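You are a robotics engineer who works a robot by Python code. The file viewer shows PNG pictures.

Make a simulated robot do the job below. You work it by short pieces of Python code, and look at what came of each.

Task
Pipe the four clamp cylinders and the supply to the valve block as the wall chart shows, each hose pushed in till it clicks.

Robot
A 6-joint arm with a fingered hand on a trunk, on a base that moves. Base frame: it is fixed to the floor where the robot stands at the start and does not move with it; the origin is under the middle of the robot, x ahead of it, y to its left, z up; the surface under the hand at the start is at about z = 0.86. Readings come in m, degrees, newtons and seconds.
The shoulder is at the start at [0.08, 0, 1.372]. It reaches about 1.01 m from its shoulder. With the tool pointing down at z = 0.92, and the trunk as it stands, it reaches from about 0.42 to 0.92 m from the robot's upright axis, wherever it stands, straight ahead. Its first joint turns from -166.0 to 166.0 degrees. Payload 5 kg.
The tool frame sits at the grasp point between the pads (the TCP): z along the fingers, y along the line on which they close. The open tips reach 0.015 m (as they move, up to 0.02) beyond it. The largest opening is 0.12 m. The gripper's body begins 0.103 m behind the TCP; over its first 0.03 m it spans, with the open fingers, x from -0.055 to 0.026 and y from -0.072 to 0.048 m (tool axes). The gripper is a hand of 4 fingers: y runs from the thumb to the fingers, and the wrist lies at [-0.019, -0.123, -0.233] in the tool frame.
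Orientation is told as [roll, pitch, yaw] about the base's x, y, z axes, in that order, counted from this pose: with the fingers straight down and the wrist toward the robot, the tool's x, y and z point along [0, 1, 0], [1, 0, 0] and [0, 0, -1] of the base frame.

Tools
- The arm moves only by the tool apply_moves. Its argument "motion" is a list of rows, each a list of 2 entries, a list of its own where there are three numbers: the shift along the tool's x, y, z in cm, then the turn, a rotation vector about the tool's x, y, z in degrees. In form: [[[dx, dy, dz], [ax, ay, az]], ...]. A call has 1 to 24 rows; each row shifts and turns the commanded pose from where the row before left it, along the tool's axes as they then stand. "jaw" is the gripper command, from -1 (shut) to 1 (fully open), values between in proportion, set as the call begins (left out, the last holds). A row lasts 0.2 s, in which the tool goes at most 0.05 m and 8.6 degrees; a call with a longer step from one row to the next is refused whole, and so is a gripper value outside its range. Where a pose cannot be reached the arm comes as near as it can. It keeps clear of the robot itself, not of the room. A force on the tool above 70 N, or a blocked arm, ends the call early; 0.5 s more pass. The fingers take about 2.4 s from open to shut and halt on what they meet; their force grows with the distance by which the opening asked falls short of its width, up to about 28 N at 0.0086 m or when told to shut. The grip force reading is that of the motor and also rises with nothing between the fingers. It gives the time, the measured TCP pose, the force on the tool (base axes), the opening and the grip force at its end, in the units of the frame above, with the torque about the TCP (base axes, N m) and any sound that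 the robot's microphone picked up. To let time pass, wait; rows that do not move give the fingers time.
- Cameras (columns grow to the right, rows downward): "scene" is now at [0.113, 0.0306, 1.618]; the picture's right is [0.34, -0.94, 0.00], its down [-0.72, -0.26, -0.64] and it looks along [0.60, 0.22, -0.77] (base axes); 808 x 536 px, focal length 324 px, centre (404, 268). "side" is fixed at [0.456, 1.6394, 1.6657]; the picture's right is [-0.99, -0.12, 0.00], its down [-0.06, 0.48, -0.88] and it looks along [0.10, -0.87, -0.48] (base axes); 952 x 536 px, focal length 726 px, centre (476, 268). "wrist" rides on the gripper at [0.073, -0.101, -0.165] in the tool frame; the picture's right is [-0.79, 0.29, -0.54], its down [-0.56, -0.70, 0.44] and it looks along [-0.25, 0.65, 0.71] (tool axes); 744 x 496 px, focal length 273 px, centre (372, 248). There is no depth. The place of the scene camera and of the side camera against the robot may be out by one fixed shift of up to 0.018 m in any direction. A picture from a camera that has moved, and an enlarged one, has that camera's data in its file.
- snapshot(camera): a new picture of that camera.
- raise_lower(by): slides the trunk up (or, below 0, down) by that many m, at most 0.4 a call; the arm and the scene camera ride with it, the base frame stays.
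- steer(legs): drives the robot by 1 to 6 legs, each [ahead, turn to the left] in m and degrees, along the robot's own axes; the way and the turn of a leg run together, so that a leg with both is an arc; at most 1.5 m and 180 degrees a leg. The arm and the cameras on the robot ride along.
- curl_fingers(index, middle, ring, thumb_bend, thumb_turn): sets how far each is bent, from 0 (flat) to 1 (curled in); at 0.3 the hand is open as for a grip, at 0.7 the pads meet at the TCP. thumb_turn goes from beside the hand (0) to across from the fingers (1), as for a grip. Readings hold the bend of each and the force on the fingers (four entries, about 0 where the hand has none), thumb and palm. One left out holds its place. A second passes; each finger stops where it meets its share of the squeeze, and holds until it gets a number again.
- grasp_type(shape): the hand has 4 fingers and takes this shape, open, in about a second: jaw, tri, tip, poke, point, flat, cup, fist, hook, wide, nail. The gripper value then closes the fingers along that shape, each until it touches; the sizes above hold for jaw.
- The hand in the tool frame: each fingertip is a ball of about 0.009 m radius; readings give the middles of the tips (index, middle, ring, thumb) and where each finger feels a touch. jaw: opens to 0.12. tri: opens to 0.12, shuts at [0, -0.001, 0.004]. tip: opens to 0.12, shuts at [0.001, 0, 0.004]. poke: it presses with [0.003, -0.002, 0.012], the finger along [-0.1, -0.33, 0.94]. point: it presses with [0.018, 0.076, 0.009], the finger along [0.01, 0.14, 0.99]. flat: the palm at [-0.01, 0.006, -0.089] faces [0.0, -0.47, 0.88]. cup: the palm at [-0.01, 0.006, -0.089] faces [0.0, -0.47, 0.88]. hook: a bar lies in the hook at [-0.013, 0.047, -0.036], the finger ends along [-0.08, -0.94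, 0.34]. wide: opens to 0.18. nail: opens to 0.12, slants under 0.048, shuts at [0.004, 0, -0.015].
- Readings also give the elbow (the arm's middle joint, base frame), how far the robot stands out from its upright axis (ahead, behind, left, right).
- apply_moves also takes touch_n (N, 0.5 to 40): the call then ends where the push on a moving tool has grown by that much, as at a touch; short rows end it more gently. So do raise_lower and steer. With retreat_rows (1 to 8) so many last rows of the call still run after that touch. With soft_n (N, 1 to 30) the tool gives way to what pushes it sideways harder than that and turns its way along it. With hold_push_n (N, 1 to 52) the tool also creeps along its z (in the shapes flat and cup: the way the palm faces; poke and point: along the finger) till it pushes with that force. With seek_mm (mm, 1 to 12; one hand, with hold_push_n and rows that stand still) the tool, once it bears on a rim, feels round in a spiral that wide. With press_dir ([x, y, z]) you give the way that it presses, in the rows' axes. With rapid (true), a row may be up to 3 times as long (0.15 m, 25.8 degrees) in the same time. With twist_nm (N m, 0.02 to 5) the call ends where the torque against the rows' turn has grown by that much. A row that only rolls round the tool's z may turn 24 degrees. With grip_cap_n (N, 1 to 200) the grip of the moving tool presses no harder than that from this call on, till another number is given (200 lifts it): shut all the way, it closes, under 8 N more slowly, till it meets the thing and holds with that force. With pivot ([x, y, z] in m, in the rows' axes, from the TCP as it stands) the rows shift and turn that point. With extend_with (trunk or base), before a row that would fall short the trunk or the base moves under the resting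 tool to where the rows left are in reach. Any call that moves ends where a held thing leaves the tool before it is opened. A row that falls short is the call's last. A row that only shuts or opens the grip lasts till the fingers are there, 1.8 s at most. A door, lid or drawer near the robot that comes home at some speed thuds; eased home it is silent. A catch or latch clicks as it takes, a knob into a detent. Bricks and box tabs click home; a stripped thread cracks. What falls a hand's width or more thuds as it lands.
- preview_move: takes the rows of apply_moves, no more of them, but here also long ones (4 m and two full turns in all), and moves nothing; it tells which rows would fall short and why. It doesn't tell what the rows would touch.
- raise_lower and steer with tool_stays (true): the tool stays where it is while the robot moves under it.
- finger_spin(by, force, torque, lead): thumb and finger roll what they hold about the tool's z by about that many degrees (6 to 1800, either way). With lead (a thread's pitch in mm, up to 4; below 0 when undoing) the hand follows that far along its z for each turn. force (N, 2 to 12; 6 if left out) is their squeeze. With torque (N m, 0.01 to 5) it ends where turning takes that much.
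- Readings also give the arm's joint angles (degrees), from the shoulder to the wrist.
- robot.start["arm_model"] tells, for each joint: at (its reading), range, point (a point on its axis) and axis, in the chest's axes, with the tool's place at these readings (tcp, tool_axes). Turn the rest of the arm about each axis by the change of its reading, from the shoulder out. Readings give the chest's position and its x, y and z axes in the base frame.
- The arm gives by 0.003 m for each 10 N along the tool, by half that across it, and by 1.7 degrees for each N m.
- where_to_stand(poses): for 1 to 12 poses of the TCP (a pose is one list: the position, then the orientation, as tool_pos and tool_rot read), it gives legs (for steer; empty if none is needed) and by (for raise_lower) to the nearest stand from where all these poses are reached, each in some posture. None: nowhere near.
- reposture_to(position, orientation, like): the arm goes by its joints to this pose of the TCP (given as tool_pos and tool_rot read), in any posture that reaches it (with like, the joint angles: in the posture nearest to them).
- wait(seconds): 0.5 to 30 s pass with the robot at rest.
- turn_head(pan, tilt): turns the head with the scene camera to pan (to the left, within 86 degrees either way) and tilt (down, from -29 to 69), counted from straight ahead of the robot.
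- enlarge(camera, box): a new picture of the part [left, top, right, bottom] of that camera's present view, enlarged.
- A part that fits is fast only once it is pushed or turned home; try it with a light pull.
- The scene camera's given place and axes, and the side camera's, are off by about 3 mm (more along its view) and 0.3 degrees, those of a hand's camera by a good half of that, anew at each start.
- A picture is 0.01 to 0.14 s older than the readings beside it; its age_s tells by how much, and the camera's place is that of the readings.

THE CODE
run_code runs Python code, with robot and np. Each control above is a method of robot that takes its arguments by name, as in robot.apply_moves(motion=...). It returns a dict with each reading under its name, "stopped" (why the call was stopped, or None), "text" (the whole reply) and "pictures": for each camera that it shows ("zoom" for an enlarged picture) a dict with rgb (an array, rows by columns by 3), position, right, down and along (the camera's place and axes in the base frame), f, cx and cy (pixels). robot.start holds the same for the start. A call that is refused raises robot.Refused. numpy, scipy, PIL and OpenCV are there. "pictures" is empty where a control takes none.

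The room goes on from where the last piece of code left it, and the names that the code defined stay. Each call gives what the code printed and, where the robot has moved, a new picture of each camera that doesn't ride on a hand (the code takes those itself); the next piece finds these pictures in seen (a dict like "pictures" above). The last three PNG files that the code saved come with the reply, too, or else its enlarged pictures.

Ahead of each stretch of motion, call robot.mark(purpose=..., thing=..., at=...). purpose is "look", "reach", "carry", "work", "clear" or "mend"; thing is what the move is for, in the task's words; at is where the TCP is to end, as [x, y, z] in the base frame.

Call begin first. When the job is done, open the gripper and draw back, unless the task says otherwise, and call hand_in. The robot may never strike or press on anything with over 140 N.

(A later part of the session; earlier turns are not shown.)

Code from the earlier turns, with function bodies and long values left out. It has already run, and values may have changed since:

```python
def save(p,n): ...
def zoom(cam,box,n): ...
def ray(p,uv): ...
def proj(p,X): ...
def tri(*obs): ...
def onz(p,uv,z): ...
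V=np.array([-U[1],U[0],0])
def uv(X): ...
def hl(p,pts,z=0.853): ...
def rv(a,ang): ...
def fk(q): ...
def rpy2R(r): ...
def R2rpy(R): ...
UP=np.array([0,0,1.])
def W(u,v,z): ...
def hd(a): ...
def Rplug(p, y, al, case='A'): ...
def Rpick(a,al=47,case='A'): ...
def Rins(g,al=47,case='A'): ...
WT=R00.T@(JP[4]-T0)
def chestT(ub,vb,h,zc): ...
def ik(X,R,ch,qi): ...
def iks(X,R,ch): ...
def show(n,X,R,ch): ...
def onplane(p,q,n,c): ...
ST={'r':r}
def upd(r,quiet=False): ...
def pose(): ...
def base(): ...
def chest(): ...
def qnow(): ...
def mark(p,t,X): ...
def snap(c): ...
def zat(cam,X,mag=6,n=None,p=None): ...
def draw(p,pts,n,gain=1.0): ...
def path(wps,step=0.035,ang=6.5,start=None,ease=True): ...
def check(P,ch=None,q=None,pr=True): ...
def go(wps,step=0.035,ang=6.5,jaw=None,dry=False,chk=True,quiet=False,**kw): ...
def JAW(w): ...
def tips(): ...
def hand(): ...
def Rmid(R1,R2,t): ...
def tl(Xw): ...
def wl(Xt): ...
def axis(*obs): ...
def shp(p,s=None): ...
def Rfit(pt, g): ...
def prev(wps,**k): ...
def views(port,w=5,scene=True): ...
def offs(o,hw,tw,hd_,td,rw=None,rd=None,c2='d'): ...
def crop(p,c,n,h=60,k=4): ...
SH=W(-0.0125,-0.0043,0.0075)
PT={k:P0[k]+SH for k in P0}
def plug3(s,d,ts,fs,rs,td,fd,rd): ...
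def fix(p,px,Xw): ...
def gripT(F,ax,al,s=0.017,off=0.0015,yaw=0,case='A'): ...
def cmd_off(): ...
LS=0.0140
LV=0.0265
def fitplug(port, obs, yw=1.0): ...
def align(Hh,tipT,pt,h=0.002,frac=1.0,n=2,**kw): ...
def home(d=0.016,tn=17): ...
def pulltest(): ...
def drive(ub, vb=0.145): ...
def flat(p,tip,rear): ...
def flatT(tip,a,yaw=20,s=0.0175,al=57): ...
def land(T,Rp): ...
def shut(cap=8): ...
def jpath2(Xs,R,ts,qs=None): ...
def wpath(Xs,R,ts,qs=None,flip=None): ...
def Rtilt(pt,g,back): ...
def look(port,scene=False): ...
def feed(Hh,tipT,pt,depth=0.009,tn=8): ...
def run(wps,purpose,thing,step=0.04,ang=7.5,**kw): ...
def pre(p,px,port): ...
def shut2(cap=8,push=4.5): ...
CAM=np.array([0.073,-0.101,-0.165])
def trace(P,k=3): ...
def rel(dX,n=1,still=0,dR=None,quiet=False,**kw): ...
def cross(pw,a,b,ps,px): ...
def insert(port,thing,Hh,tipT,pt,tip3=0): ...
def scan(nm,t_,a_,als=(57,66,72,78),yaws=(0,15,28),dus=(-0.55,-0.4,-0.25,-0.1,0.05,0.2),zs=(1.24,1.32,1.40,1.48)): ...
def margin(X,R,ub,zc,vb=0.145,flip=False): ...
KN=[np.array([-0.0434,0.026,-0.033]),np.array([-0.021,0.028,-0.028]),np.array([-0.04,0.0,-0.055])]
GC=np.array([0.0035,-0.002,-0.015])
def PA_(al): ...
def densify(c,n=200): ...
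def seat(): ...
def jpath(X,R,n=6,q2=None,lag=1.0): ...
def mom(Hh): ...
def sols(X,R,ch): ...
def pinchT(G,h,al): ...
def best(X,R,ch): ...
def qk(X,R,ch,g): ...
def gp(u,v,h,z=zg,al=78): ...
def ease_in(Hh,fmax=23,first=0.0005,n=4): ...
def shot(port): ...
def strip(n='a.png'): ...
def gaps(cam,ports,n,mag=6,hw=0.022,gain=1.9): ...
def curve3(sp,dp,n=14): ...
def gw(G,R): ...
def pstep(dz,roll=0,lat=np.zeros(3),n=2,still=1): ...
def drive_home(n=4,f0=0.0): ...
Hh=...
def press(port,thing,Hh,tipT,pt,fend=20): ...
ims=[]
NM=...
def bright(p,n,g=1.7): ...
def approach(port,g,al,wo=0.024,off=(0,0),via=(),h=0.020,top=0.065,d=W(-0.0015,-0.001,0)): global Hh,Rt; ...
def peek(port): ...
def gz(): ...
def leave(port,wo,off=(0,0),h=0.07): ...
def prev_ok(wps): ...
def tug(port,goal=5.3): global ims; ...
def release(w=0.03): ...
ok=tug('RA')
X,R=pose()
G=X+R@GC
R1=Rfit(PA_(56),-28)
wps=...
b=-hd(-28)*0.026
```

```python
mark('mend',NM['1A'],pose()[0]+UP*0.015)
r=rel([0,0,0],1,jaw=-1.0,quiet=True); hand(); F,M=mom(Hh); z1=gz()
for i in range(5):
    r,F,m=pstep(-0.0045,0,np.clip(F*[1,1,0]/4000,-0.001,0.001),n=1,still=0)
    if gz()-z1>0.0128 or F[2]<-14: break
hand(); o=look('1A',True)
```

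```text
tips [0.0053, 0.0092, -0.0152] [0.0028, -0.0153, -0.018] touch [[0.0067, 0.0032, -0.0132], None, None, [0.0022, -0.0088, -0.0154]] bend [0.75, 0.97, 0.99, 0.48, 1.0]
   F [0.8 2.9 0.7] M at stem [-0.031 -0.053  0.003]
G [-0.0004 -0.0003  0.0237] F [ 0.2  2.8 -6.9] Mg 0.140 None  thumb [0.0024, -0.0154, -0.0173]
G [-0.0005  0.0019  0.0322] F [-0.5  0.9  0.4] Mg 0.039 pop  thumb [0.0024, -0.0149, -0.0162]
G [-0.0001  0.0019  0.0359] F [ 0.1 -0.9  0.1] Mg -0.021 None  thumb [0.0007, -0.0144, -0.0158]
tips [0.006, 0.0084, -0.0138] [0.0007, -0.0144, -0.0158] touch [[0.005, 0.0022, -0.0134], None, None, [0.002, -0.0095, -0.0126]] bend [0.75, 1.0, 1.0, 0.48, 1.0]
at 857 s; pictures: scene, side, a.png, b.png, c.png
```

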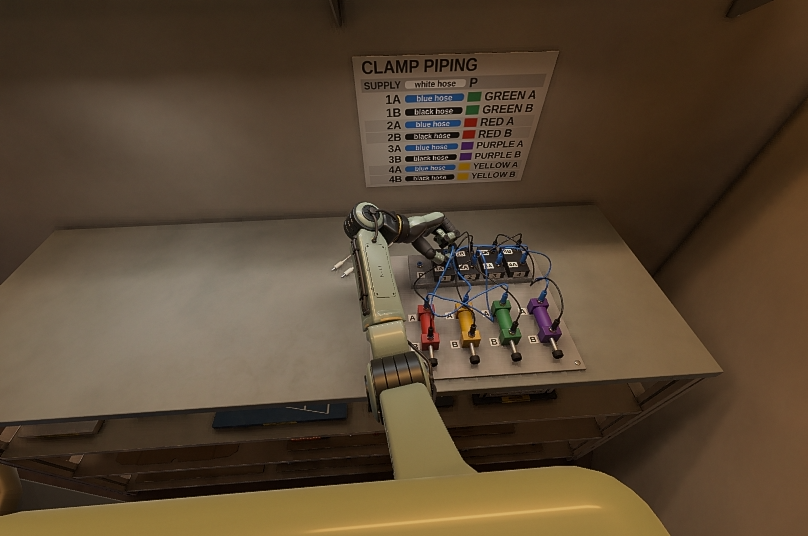

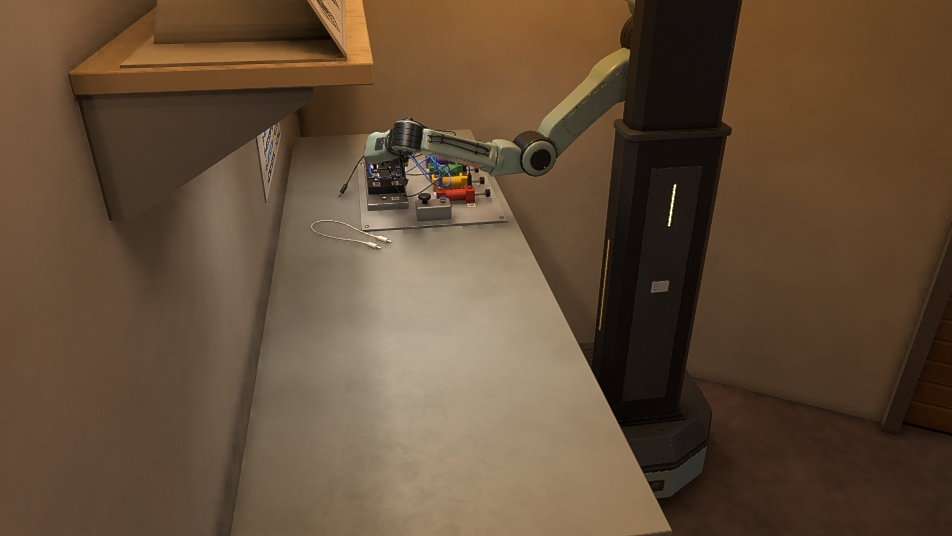

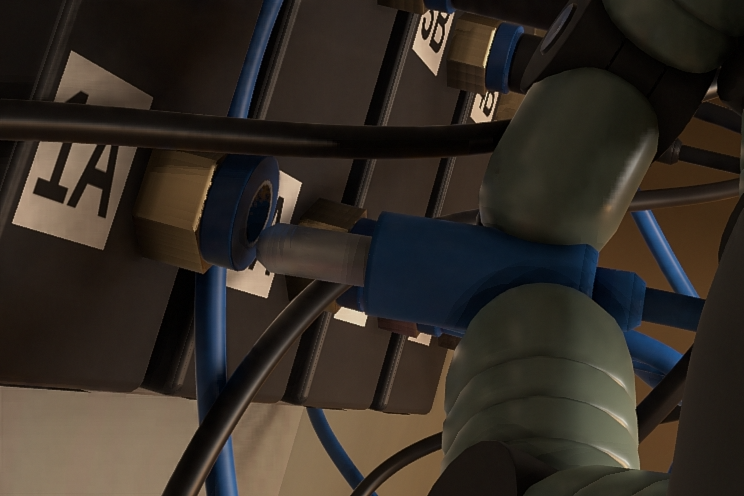

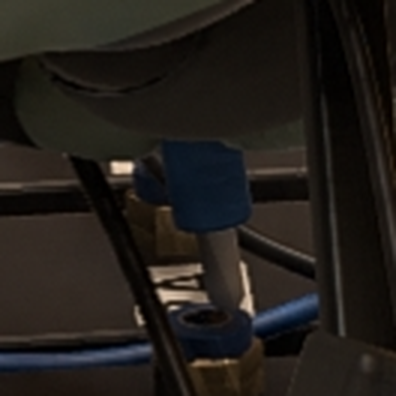

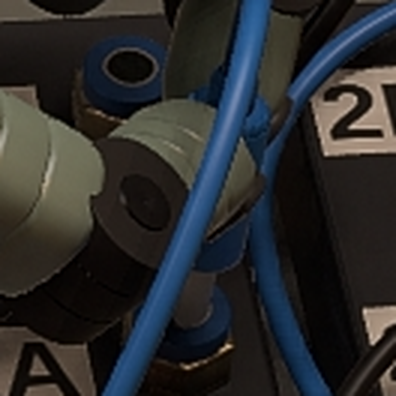

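```python
Hh,tipT,pt=fitplug('1A',[(o['w'],0,(261,212),{0:(256,247),LS:(369,265),LS+LV+0.005:(642,301)}),(o['d'],1,(205,318),{0:(229,310),LS:(212,218)}),(o['s'],1,(182,305),{0:(191,322)})])
align(Hh,tipT,pt,0.003,1.0,3); mom(Hh); o=look('1A',True)
```

```text
tipT [ 0.0295 -0.0061  0.0063] alpha 53.9 skew -6.8 sd [0.2 0.3 0.4 1.8 1.1] chi 4.1 grip from front 0.0197 off 0.0019
hole [0.4418 0.8046 0.9265] map diff [0.0002 0.0008 0.0006] hole-tip [-0.0002  0.0041 -0.0008] axis [-0.0236 -0.1174 -0.9928]
t 858.1 uv [0.4551 0.8009 0.958 ] F [-0.1, 0.3, 0.2] T [0.03, -0.02, -0.01] open 0.0009 grip 12.6 ff [15.0, 0.0, 0.1, 0.0, 14.3, 0.0] q [-99.8, 40.4, 0.0, 70.3, -65.8, -92.0, 6.8] base [0.261 0.145 0.131 1.296] STOP: None []
   F [-0.3 -0.   0.2] M at stem [ 0.027  0.009 -0.011]
at 858 s; pictures: scene, side, a.png, b.png, c.png
```

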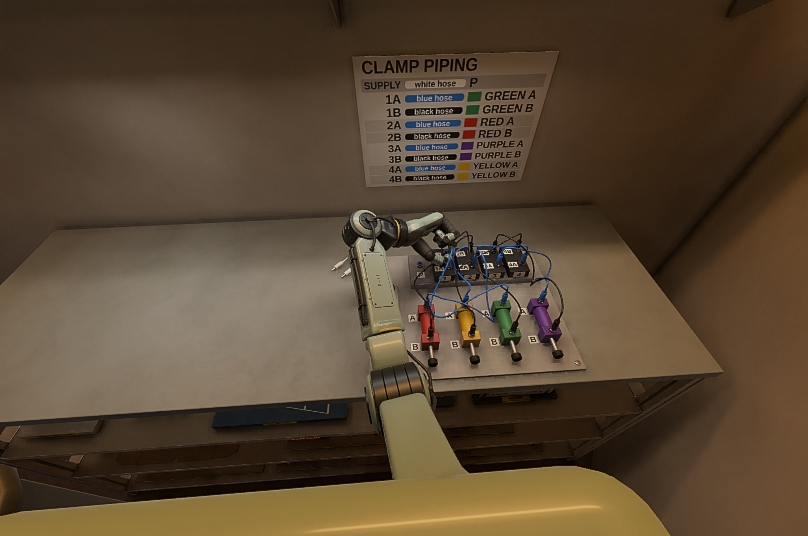

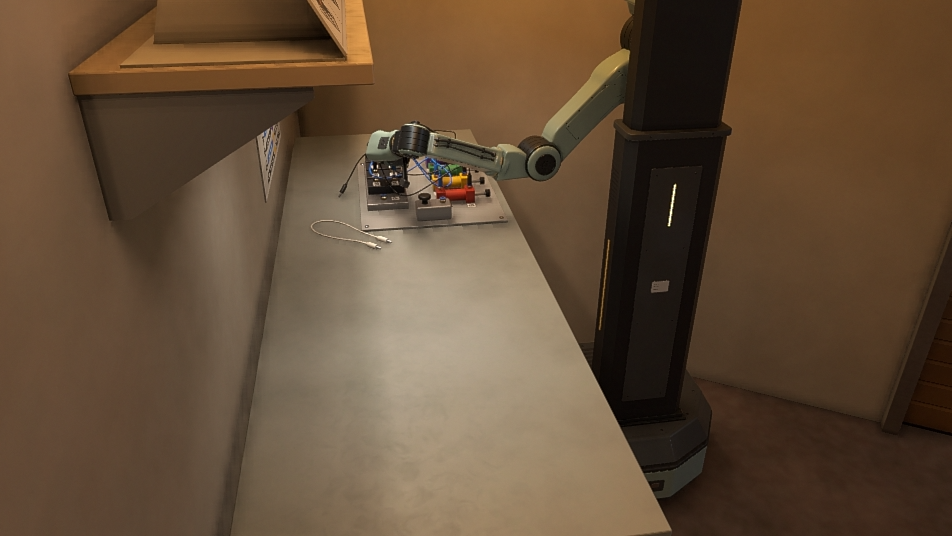

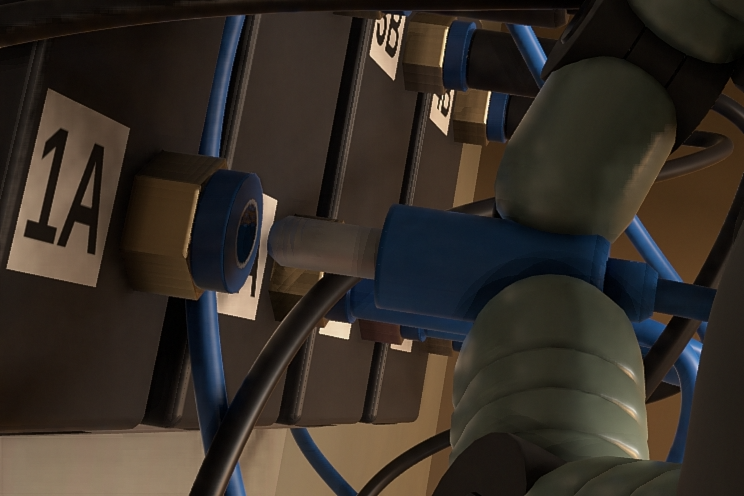

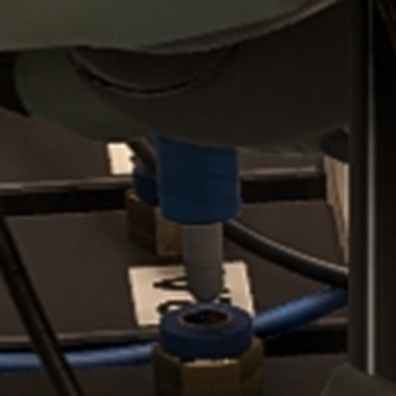

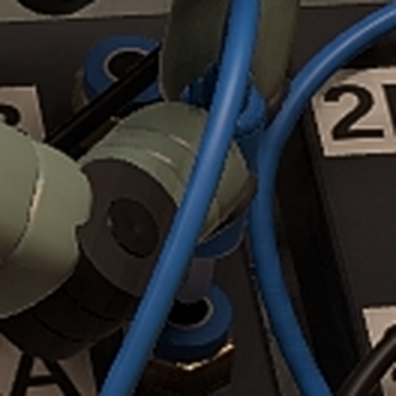

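```python
Hh,tipT,pt=fitplug('1A',[(o['w'],0,(247,234),{0:(269,240),LS:(381,255),LS+LV+0.005:(656,293)}),(o['d'],1,(205,318),{0:(205,301),LS:(200,213)}),(o['s'],1,(183,310),{0:(190,296)})])
def prove(port,goal=5.3,roll=-5):
    global ims
    ims=[]; shot(port); F=np.array(ST['r']['ft_force'])
    r,F,m=pstep(-(F[2]+1)/1900,roll,np.clip(F*[1,1,0]/4000,-0.001,0.001),n=3,still=1); shot(port); z1=gz()
    for i in range(4):
        if F[2]<-goal or gz()-z1>0.003: break
        r,F,m=pstep(-float(np.clip((goal+1.2+F[2])/2400,0.001,0.003)),0,np.clip(F*[1,1,0]/4000,-0.001,0.001),n=1,still=2); shot(port)
    mom(Hh); strip('c.png'); return F[2]<-goal
ok=press('1A',NM['1A'],Hh,tipT,pt,18); print(ok)
if ok: print(prove('1A'))
w_=zat('wrist',PT['1A']+UP*0.018,6,'a.png')
```

```text
tipT [ 0.0307 -0.0075  0.0065] alpha 54.1 skew -6.7 sd [0.2 0.3 0.4 1.7 1.1] chi 3.5 grip from front 0.0215 off 0.0010
hole [0.4417 0.8034 0.9258] map diff [ 0.     -0.0005 -0.    ] hole-tip [-0.0003  0.0003 -0.0028] axis [-0.0002 -0.0061 -1.    ]
t 860.6 uv [0.4543 0.8017 0.9474] F [0.6, -0.3, 2.4] T [0.06, -0.01, 0.02] open 0.0001 grip 28.0 ff [26.5, 0.0, 0.1, 0.0, 26.2, 0.1] q [-99.9, 40.2, 0.0, 68.9, -65.8, -91.3, 8.3] base [0.261 0.145 0.131 1.296] STOP: None []
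tips [0.0048, 0.0068, -0.0138] [0.0, -0.0156, -0.0166] touch [[0.0038, 0.0021, -0.0109], None, None, [0.0032, -0.0105, -0.0106]] bend [0.75, 1.0, 1.0, 0.48, 1.0]
depth 0.0078 None
   F [0.5 0.5 2.4] M at stem [0.01  0.036 0.027]
G [-0.0011  0.0037  0.0245] F [-0.  -2.   8.6] Mg -0.037 None  thumb [-0.0011, -0.0166, -0.0158]
G [-0.0018  0.0032  0.0218] F [ 1.2  0.4 12.1] Mg -0.001 None  thumb [-0.0024, -0.0156, -0.0163]
G [-0.0018  0.0031  0.0179] F [-0.6 -1.7 15.5] Mg -0.010 snap  thumb [-0.0024, -0.0156, -0.0163]
G [-0.0015  0.0035  0.0181] F [ 0.3  0.4 18. ] Mg 0.060 None  thumb [-0.0024, -0.0152, -0.0169]
True
G [-0.0008  0.0034  0.0191] F [1.4 2.7 1.1] Mg 0.185 None  thumb [0.0003, -0.0164, -0.0151]
G [-0.0014  0.0044  0.02  ] F [-0.8  0.3 -3.5] Mg 0.076 None  thumb [0.0003, -0.0164, -0.0151]
G [-0.0013  0.0037  0.0195] F [-0.1  0.2 -6. ] Mg 0.101 None  thumb [0.0011, -0.0172, -0.0162]
   F [-0.1  0.2 -6. ] M at stem [ 0.075 -0.032  0.003]
True
at 867 s; pictures: scene, side, c.png, a.png
```

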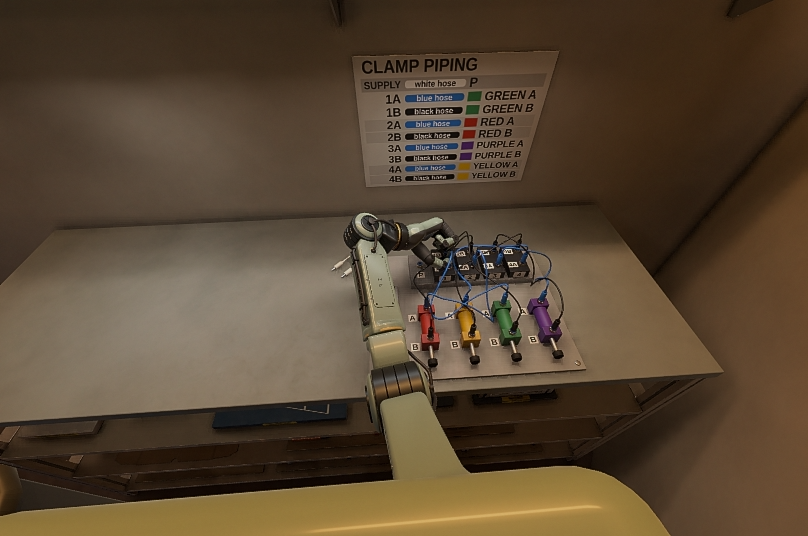

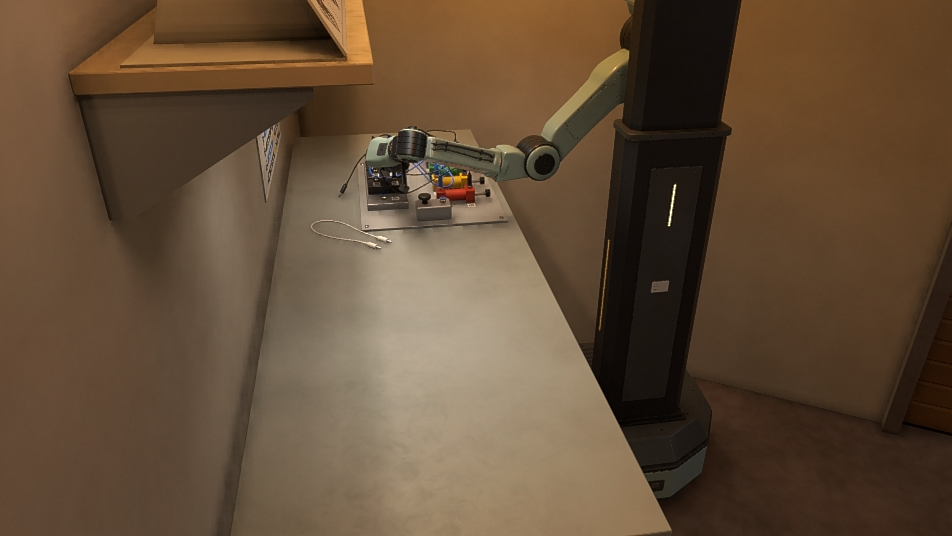

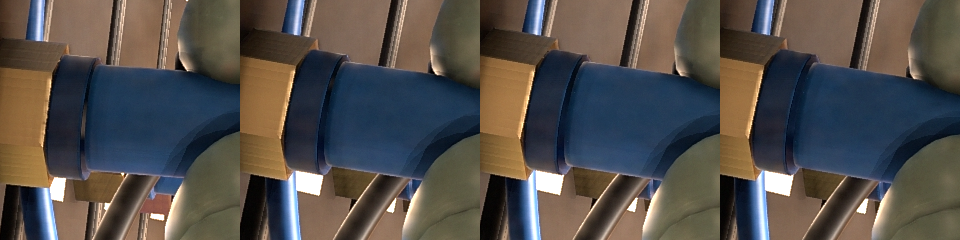

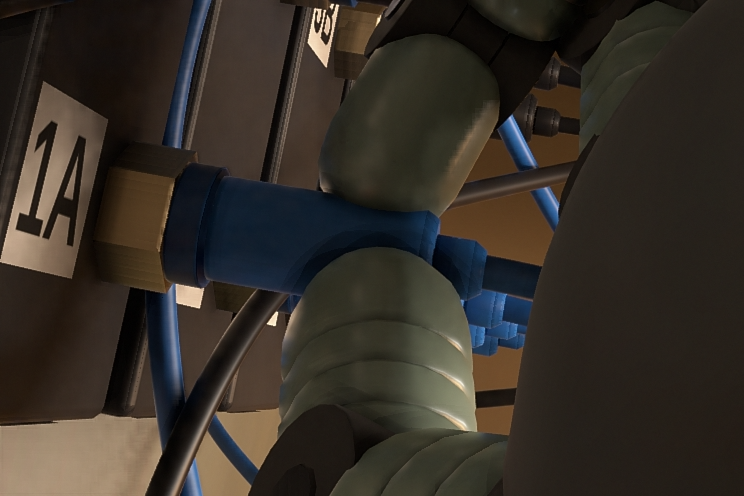

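```python
X,R=pose(); bk=-hd(-28); mark('clear',NM['1A'],X+bk*0.05+UP*0.07); release(0.028); X,R=pose(); G=X+R@GC
go([gw(G+bk*0.026+UP*0.006,R),gw(G+bk*0.045+UP*0.04,R),gw(G+bk*0.05+V*0.01+UP*0.085,R)],step=0.03)
Pk=W(0.45,0.965,0.885); s_=zat('scene',Pk-SH,6,'a.png'); d_=zat('side',Pk-SH,6,'b.png'); w_=zat('wrist',Pk,2.5,'c.png')
```

```text
opened 0.0294 [0.4, -0.4, -0.1] 867.9
rows 6 maxerr 0.0000 maxstep [1. 2. 3. 0. 2. 2.] qmin [-103.   41.   61.  -66.  -96.    5.] qmax [-99.  51.  67. -64. -92.  10.] end [-103.   51.   61.  -66.  -96.    5.] elbow min z 1.01 end elbow [0.26 0.48 1.07]
t 869.5 uv [0.4102 0.8345 1.0239] F [-0.9, -0.2, -0.3] T [-0.01, 0.0, -0.01] open 0.0292 grip 0.1 ff [0.1, 0.0, 0.1, 0.0, 0.0, 0.1] q [-102.8, 51.4, 0.0, 61.3, -65.6, -96.5, 4.7] base [0.261 0.145 0.131 1.296] STOP: None []
at 870 s; pictures: scene, side, a.png, b.png, c.png
```

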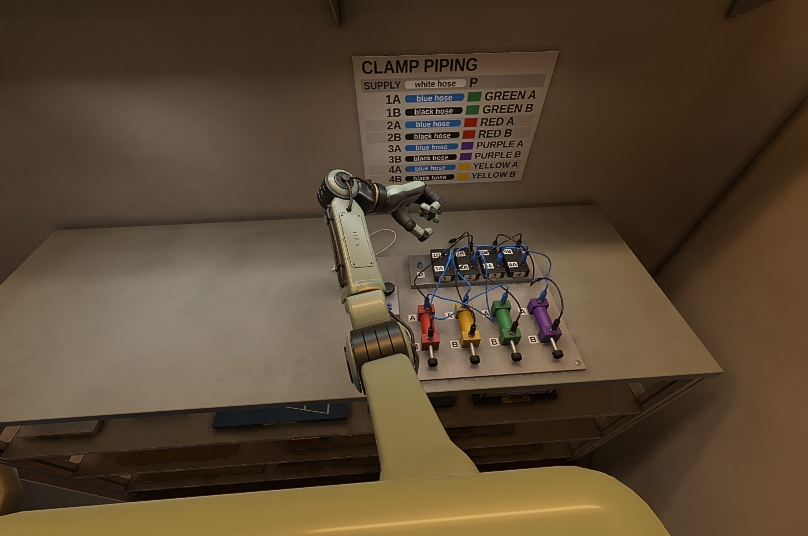

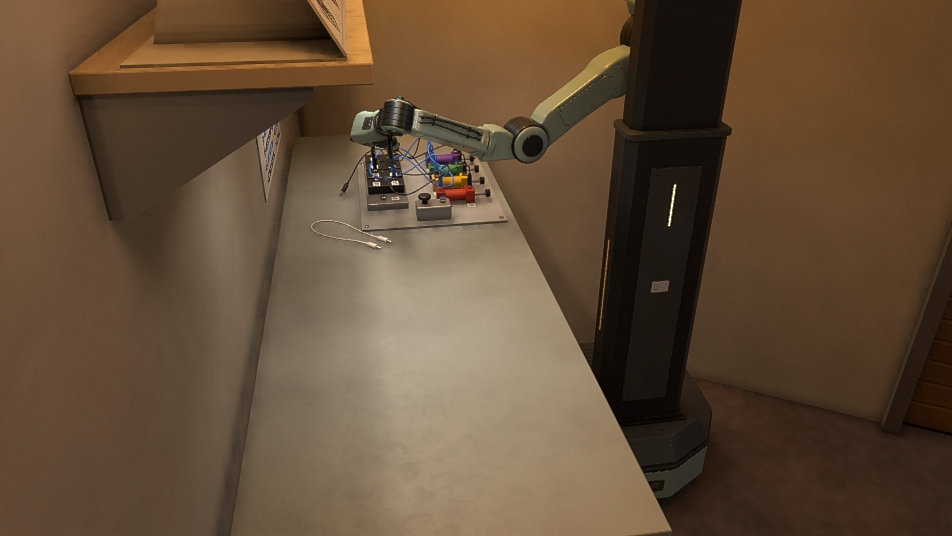

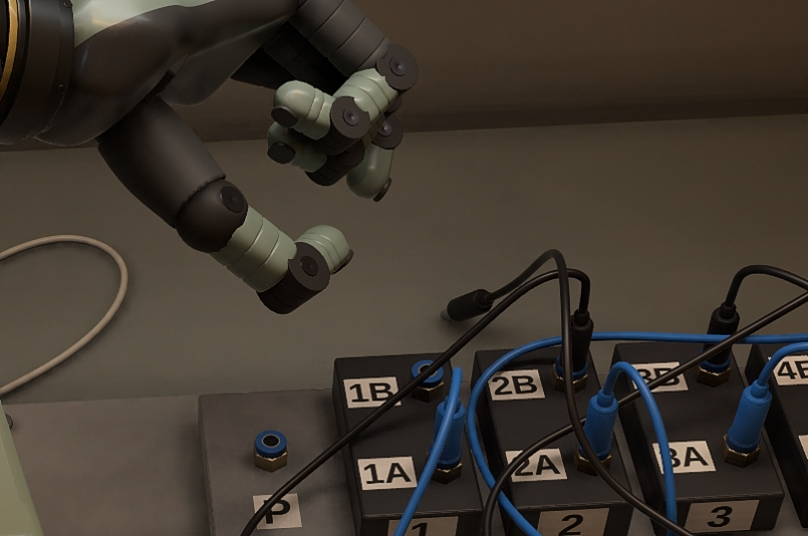

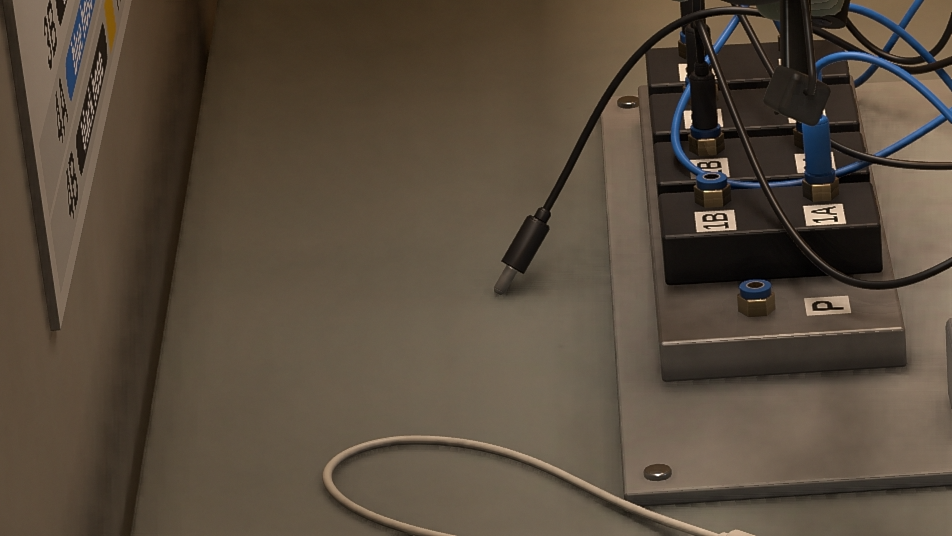

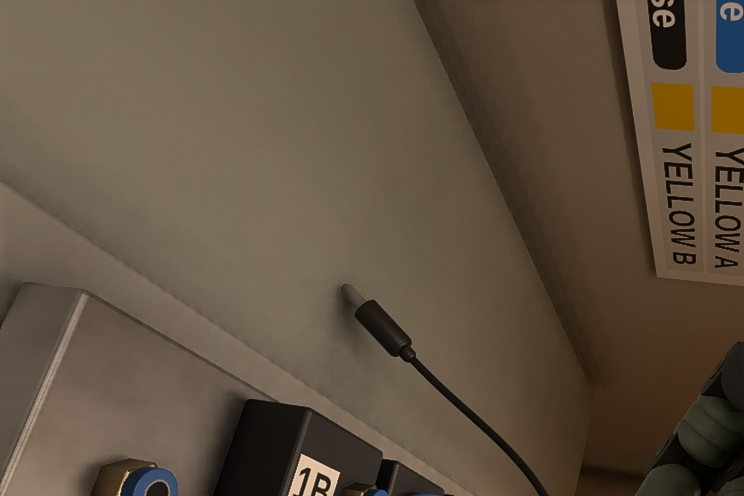

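```python
sf=fix(s_,(270,442),PT['P']); df=fix(d_,(756,285),PT['P'])
T_,e1=tri((sf,(443,315)),(df,(499,292)),(w_,(344,286))); B_,e2=tri((sf,(483,298)),(df,(538,223)),(w_,(402,347)))
ax=(T_-B_)/np.linalg.norm(T_-B_); a=uv(ax); print(uv(T_),e1,uv(B_),e2,np.linalg.norm(T_-B_),'dir',np.degrees(np.arctan2(a[1],a[0])),'slant',np.degrees(np.arcsin(-a[2])))
ch=chest(); F_=T_-ax*LS
for al in (45,52,58):
    for yaw in (0,10):
        T,Rp=gripT(F_,ax,al,0.0185,0.0005,yaw); print(al,yaw,qk(T,Rp,ch,(-20,-60,40)),'wrist',uv(T+Rp@WT).round(3),'cam',uv(T+Rp@CAM).round(3),'kn',[uv(T+Rp@k).round(3).tolist() for k in KN])
```

```text
[0.4716 0.9569 0.8625] [0.4, 0.4, 0.8] [0.4853 0.9363 0.8914] [1.3, 0.5, 1.2] 0.038026419196591554 dir 123.53930457756735 slant 49.45920642641471
45 0 (3, [-86, 65, 24, -33, -70, 58]) wrist [0.386 0.867 1.107] cam [0.356 0.952 1.032] kn [[0.531, 0.917, 0.909], [0.521, 0.936, 0.902], [0.507, 0.906, 0.931]]
45 10 (12, [-85, 58, 37, -28, -71, 44]) wrist [0.4   0.851 1.107] cam [0.356 0.929 1.032] kn [[0.535, 0.925, 0.909], [0.521, 0.943, 0.902], [0.512, 0.911, 0.931]]
52 0 None wrist [0.371 0.889 1.106] cam [0.346 0.966 1.021] kn [[0.53, 0.919, 0.915], [0.52, 0.938, 0.905], [0.504, 0.911, 0.935]]
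52 10 None wrist [0.381 0.871 1.106] cam [0.344 0.942 1.021] kn [[0.533, 0.927, 0.915], [0.52, 0.944, 0.905], [0.508, 0.915, 0.935]]
58 0 None wrist [0.358 0.908 1.103] cam [0.339 0.977 1.01 ] kn [[0.528, 0.922, 0.919], [0.519, 0.939, 0.907], [0.501, 0.915, 0.939]]
58 10 None wrist [0.366 0.887 1.103] cam [0.335 0.951 1.01 ] kn [[0.53, 0.93, 0.919], [0.518, 0.945, 0.907], [0.505, 0.919, 0.939]]
at 870 s; pictures: none, as the robot has not moved
```

```python
T,Rp=gripT(F_,ax,49,0.0175,0.0005,18); print(qk(T,Rp,ch,(-20,-60,40)))
X,R=pose()
wps=[(W(0.445,0.905,1.03),Rmid(R,Rp,0.55)),(T+UP*0.085+hd(124)*0.012,Rp),(T+UP*0.025+hd(124)*0.008,Rp)]
P=go(wps,dry=True); trace(P,2)
run(wps,'reach','black hose',jaw=JAW(0.028),step=0.03)
w_=zat('wrist',F_,4,'a.png'); d_=zat('side',F_-SH+UP*0.02,6,'b.png')
```

```text
(12, [-85, 58, 38, -27, -69, 35])
rows 11 maxerr 0.0000 maxstep [3. 3. 4. 5. 5. 4.] qmin [-103.   51.   38.  -66.  -96.    5.] qmax [-85.  64.  61. -27. -71.  34.] end [-85.  60.  38. -27. -71.  34.] elbow min z 1.07 end elbow [0.37 0.52 1.12]
[0.41  0.834 1.024] wrist [0.191 0.8   1.167] cam [0.206 0.826 1.054] plug [-0.16  0.17 -0.97]
[0.419 0.855 1.028] wrist [0.215 0.817 1.191] cam [0.218 0.849 1.078] plug [-0.26  0.22 -0.94]
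[0.436 0.89  1.03 ] wrist [0.264 0.84  1.224] cam [0.249 0.884 1.117] plug [-0.42  0.33 -0.85]
[0.457 0.922 1.02 ] wrist [0.322 0.857 1.237] cam [0.289 0.912 1.14 ] plug [-0.55  0.43 -0.71]
[0.48  0.947 0.967] wrist [0.386 0.863 1.198] cam [0.338 0.929 1.115] plug [-0.65  0.52 -0.55]
[0.484 0.945 0.911] wrist [0.396 0.858 1.144] cam [0.346 0.926 1.063] plug [-0.67  0.53 -0.52]
[0.484 0.944 0.897] wrist [0.396 0.857 1.131] cam [0.346 0.925 1.05 ] plug [-0.67  0.53 -0.52]
rows 11 maxerr 0.0000 maxstep [3. 3. 4. 6. 5. 4.] qmin [-103.   51.   38.  -66.  -96.    5.] qmax [-85.  64.  61. -26. -71.  34.] end [-85.  60.  38. -27. -71.  34.] elbow min z 1.07 end elbow [0.37 0.52 1.12]
t 872.3 uv [0.4848 0.9441 0.8971] F [0.6, 0.9, -0.1] T [0.02, 0.02, -0.02] open 0.0292 grip 0.1 ff [0.0, 0.1, 0.1, 0.0, 0.0, 0.0] q [-85.4, 59.7, 0.0, 37.9, -27.4, -71.2, 34.1] base [0.261 0.145 0.131 1.296] STOP: None []
at 872 s; pictures: scene, side, a.png, b.png
```

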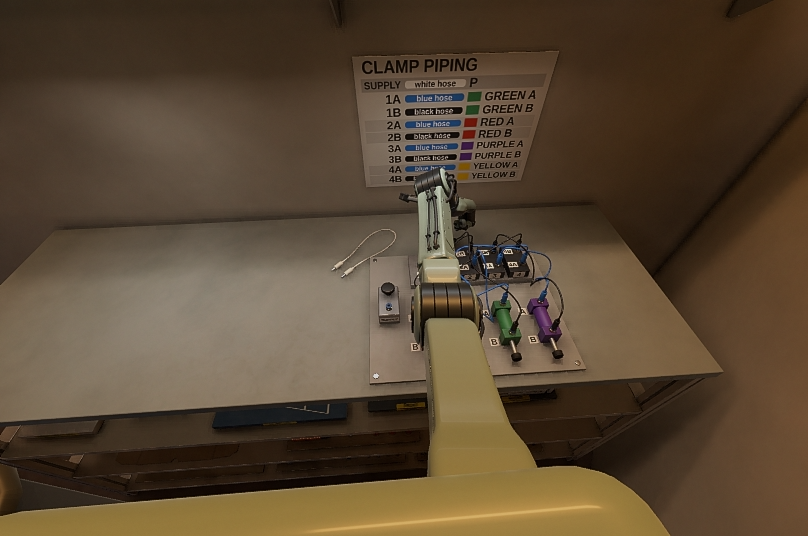

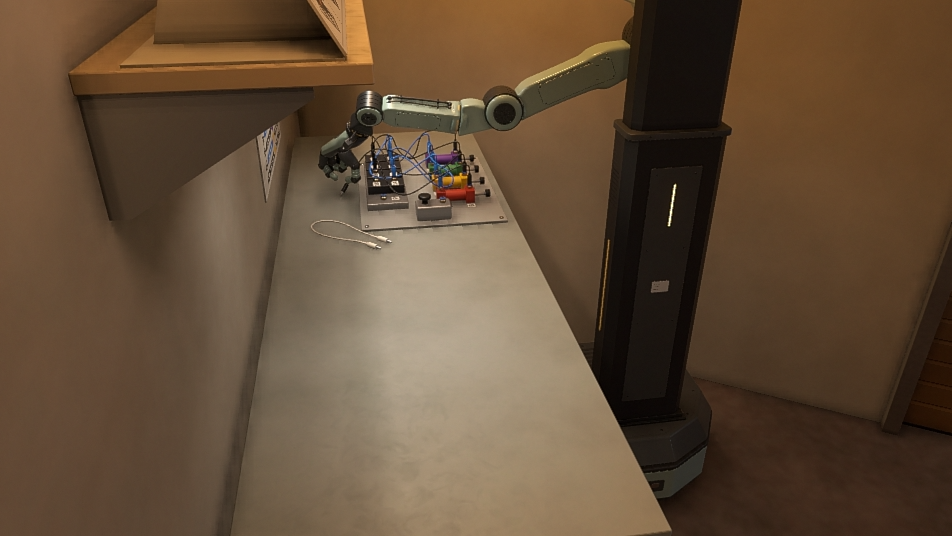

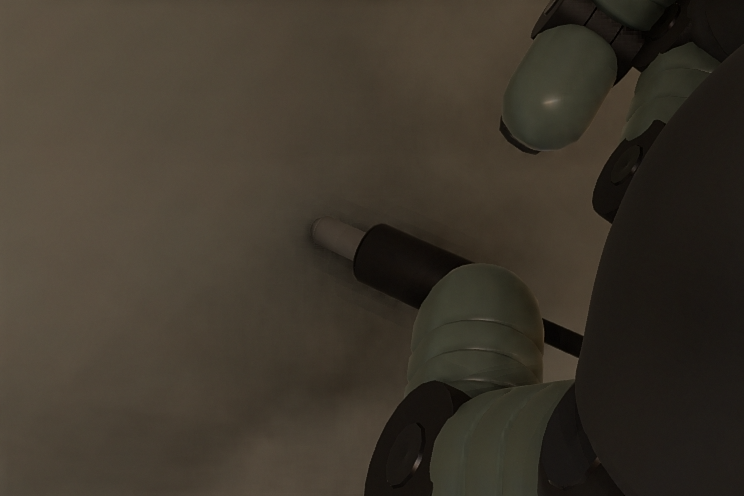

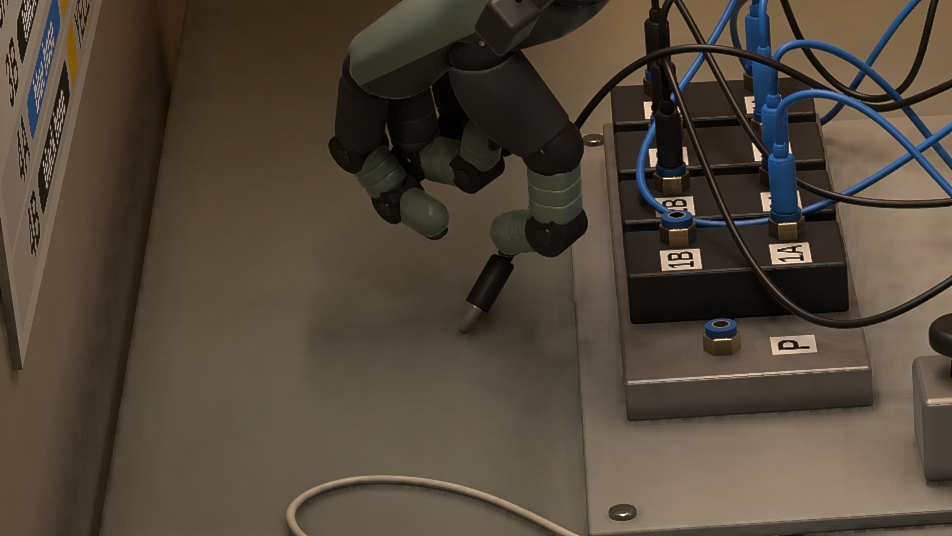

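```python
df=fix(d_,(721,324),PT['P'])
T_,e1=tri((df,(463,331)),(w_,(313,229))); F2,e2=tri((df,(478,303)),(w_,(369,253))); print(uv(T_),e1,uv(F2),e2,'old front',uv(F_))
T,Rp=gripT(F2*0.7+F_*0.3,ax,49,0.0175,0.0005,18); mark('reach','black hose',T)
go([(T+UP*0.01+hd(124)*0.003,Rp),(T,Rp)],step=0.01,touch_n=5,chk=False); hand()
w_=zat('wrist',F_,4,'a.png'); d_=zat('side',F_-SH+UP*0.02,6,'b.png')
```

```text
[0.4708 0.9565 0.8628] [0.7, 0.7] [0.4742 0.9485 0.8751] [0.5, 0.5] old front [0.4766 0.9493 0.8731]
t 874.1 uv [0.4861 0.9372 0.8733] F [0.2, -0.6, 0.1] T [0.02, 0.02, 0.02] open 0.0292 grip 0.0 ff [0.1, 0.1, 0.0, 0.0, 0.0, 0.1] q [-85.3, 57.6, 0.0, 38.5, -27.6, -69.8, 34.7] base [0.261 0.145 0.131 1.296] STOP: None []
tips [0.0036, 0.0241, -0.015] [0.003, -0.0241, -0.0153] touch None bend [0.71, 0.93, 0.95, 0.48, 1.0]
at 874 s; pictures: scene, side, a.png, b.png
```

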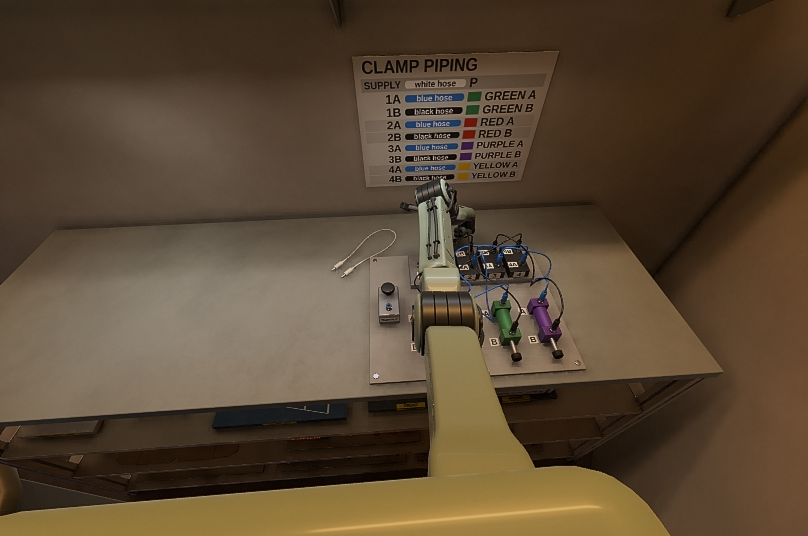

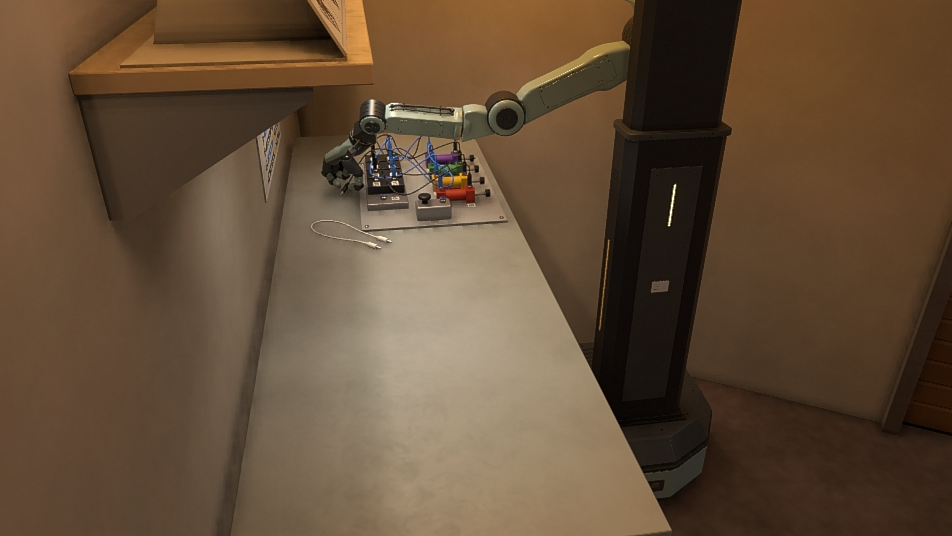

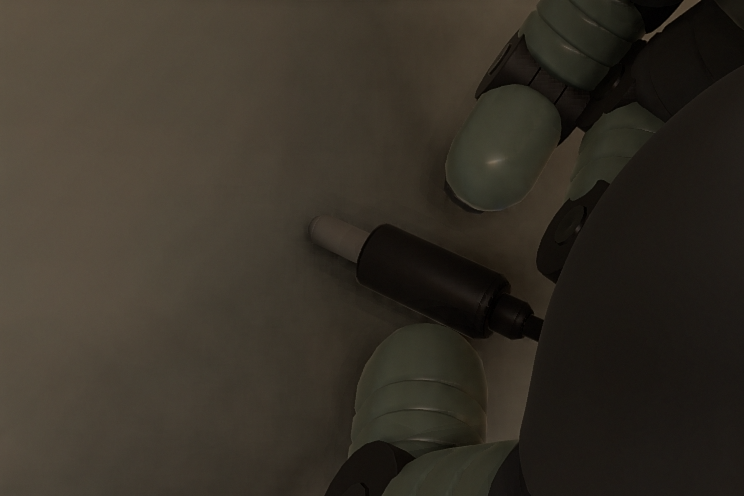

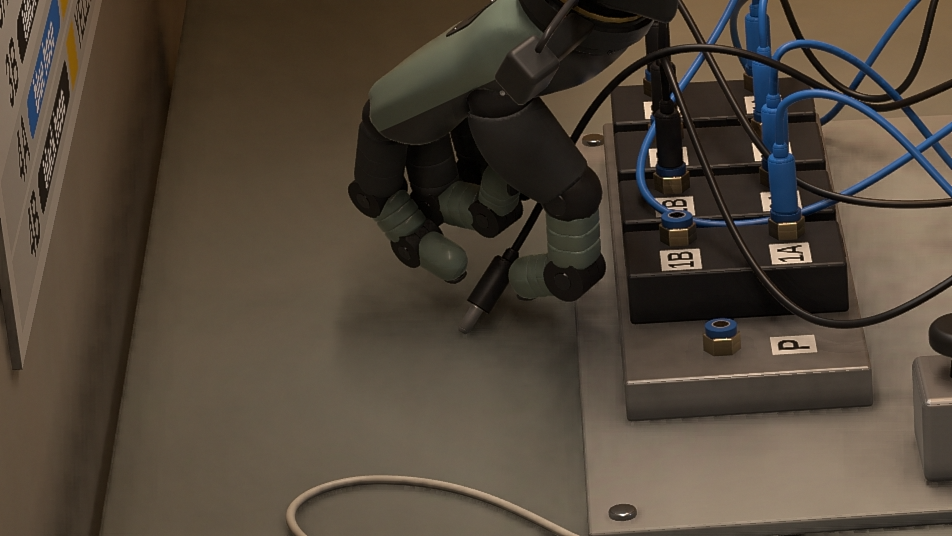

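```python
rel([0,0,0],1,jaw=-1.0,grip_cap_n=8,quiet=True); hand()
w_=zat('wrist',F_,4); bright(w_,'a.png')
if ST['r']['opening']>0.002:
    mark('carry','black hose',PT['1B']+UP*0.05)
    rel(UP*0.004,1,grip_cap_n=200,jaw=-1.0,quiet=True); X,R=pose()
    run([(X+UP*0.05,R),(W(0.47,0.925,1.03),R)],'carry','black hose'); hand()
    X,R=pose(); w_=zat('wrist',X+R@GC,4); bright(w_,'b.png'); d_=zat('side',W(0.48,0.85,0.99)-SH,5,'c.png')
```

```text
tips [0.0059, 0.0089, -0.0142] [0.0028, -0.0163, -0.0163] touch [[0.001, 0.0026, -0.0064], None, None, [-0.0006, -0.0085, -0.0071]] bend [0.75, 0.97, 0.98, 0.48, 1.0]
rows 6 maxerr 0.0000 maxstep [0. 1. 4. 1. 5. 2.] qmin [-86.  58.  38. -28. -90.  25.] qmax [-85.  62.  57. -26. -70.  35.] end [-86.  62.  57. -26. -90.  25.] elbow min z 1.11 end elbow [0.36 0.52 1.14]
t 878.5 uv [0.4702 0.9249 1.0318] F [0.4, 0.0, 0.9] T [0.04, -0.02, 0.0] open 0.0012 grip 12.5 ff [12.6, 0.0, 0.0, 0.0, 14.0, 0.1] q [-86.4, 61.6, 0.0, 57.2, -26.3, -90.6, 25.3] base [0.261 0.145 0.131 1.296] STOP: None []
tips [0.0053, 0.0093, -0.0132] [0.0017, -0.0161, -0.0161] touch [[0.0007, 0.0025, -0.0066], None, None, [0.0014, -0.009, -0.0088]] bend [0.75, 1.0, 1.0, 0.48, 1.0]
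at 879 s; pictures: scene, side, a.png, b.png, c.png
```

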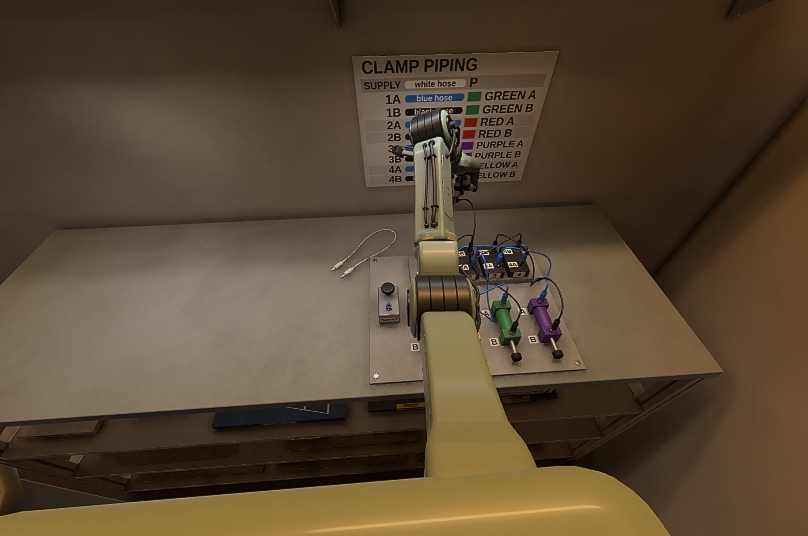

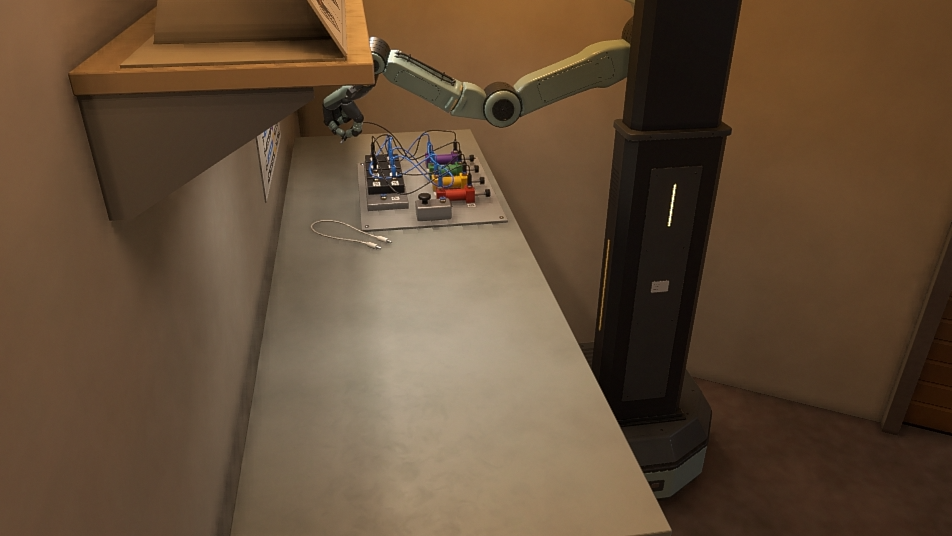

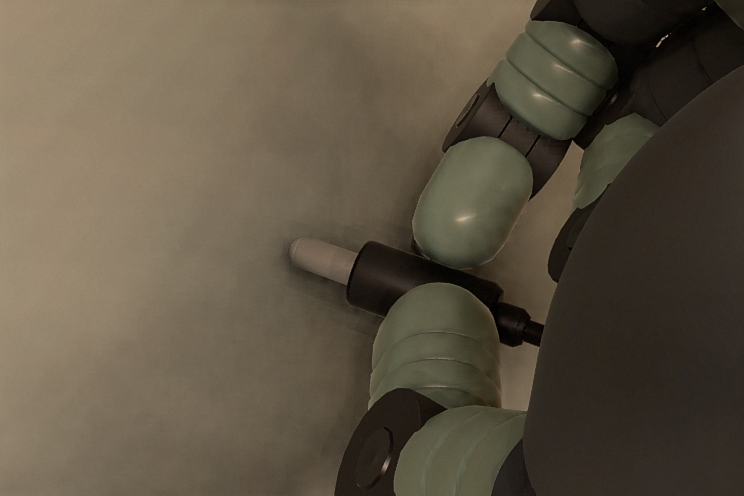

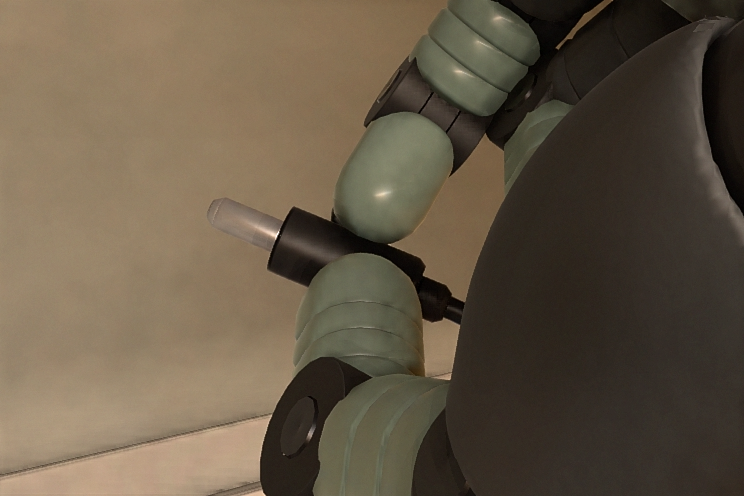

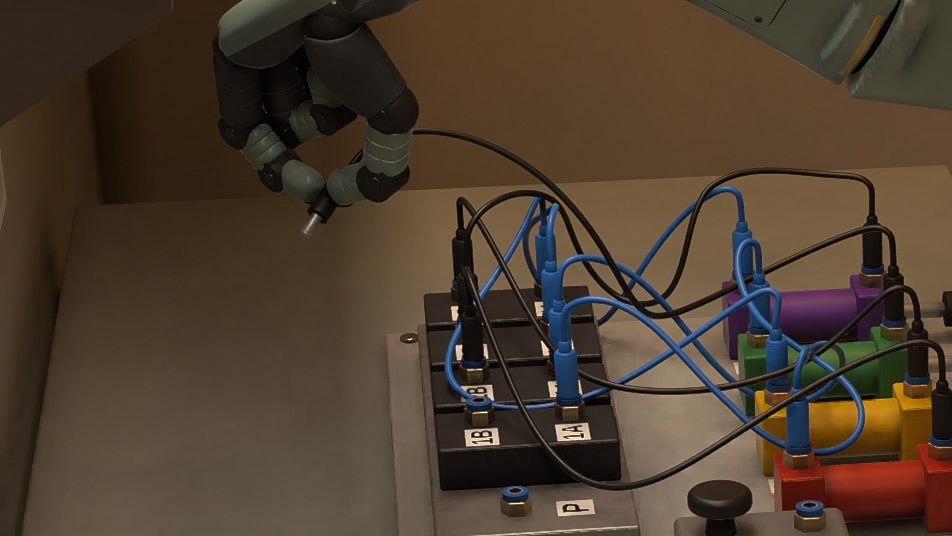

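```python
X,R=pose(); df=fix(d_,(515,492),PT['P'])
_,tipT,pt=fitplug(None,[(w_,0,None,{0:(210,209),LS:(284,242),LS+LV+0.005:(446,305)})])
al=np.degrees(np.arctan2(pt[0],pt[2])); ch=chest()
for g in (-22,-26,-30):
    Ri=Rfit(pt,g); Xi=PT['1B']-UP*0.014-Ri@tipT; print(g,qk(Xi,Ri,ch,(-60,-90,0)),'cam',uv(Xi+Ri@CAM).round(3),'thumb kn',uv(Xi+Ri@np.array([0,-0.045,-0.018])).round(3))
```

```text
tipT [ 0.0289 -0.0051 -0.0024] alpha 77.6 skew -4.4 sd [0.6 1.2 2.  2.3 1.4] chi 2.0 grip from front 0.0135 off 0.0065
-22 None cam [0.25  0.83  0.897] thumb kn [0.417 0.819 0.941]
-26 None cam [0.249 0.843 0.897] thumb kn [0.415 0.821 0.941]
-30 None cam [0.248 0.857 0.897] thumb kn [0.413 0.823 0.941]
at 879 s; pictures: none, as the robot has not moved
```

```python
_,tipT,pt=fitplug(None,[(w_,0,None,{0:(210,209),LS:(284,242),LS+LV+0.005:(446,305)}),(df,0,None,{0:(306,236),LS:(319,212)})],yw=0.5)
print([uv(t) for t in tips()], proj(df,np.array(tips())))
for g in (-22,-26,-30):
    Ri=Rfit(pt,g); Xi=PT['1B']-UP*0.014-Ri@tipT; print(g,qk(Xi,Ri,ch,(-60,-90,0)),'cam',uv(Xi+Ri@CAM).round(3),'thumb kn',uv(Xi+Ri@np.array([0,-0.045,-0.018])).round(3))
```

```text
tipT [ 0.0273 -0.0021  0.0022] alpha 53.1 skew 9.6 sd [0.2 0.2 0.3 1.2 0.7] chi 7.6 grip from front 0.0150 off 0.0036
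[array([0.4703, 0.9366, 1.044 ]), array([0.457 , 0.9148, 1.0475])] [[309.4092 189.2292]
 [349.6975 188.7522]]
-22 (22, [-97, 53, 47, -54, -88, 1]) cam [0.26  0.835 0.991] thumb kn [0.428 0.821 0.953]
-26 (14, [-97, 57, 40, -55, -89, 6]) cam [0.259 0.847 0.991] thumb kn [0.426 0.822 0.953]
-30 (7, [-96, 61, 31, -55, -90, 13]) cam [0.259 0.86  0.991] thumb kn [0.424 0.823 0.953]
at 879 s; pictures: none, as the robot has not moved
```

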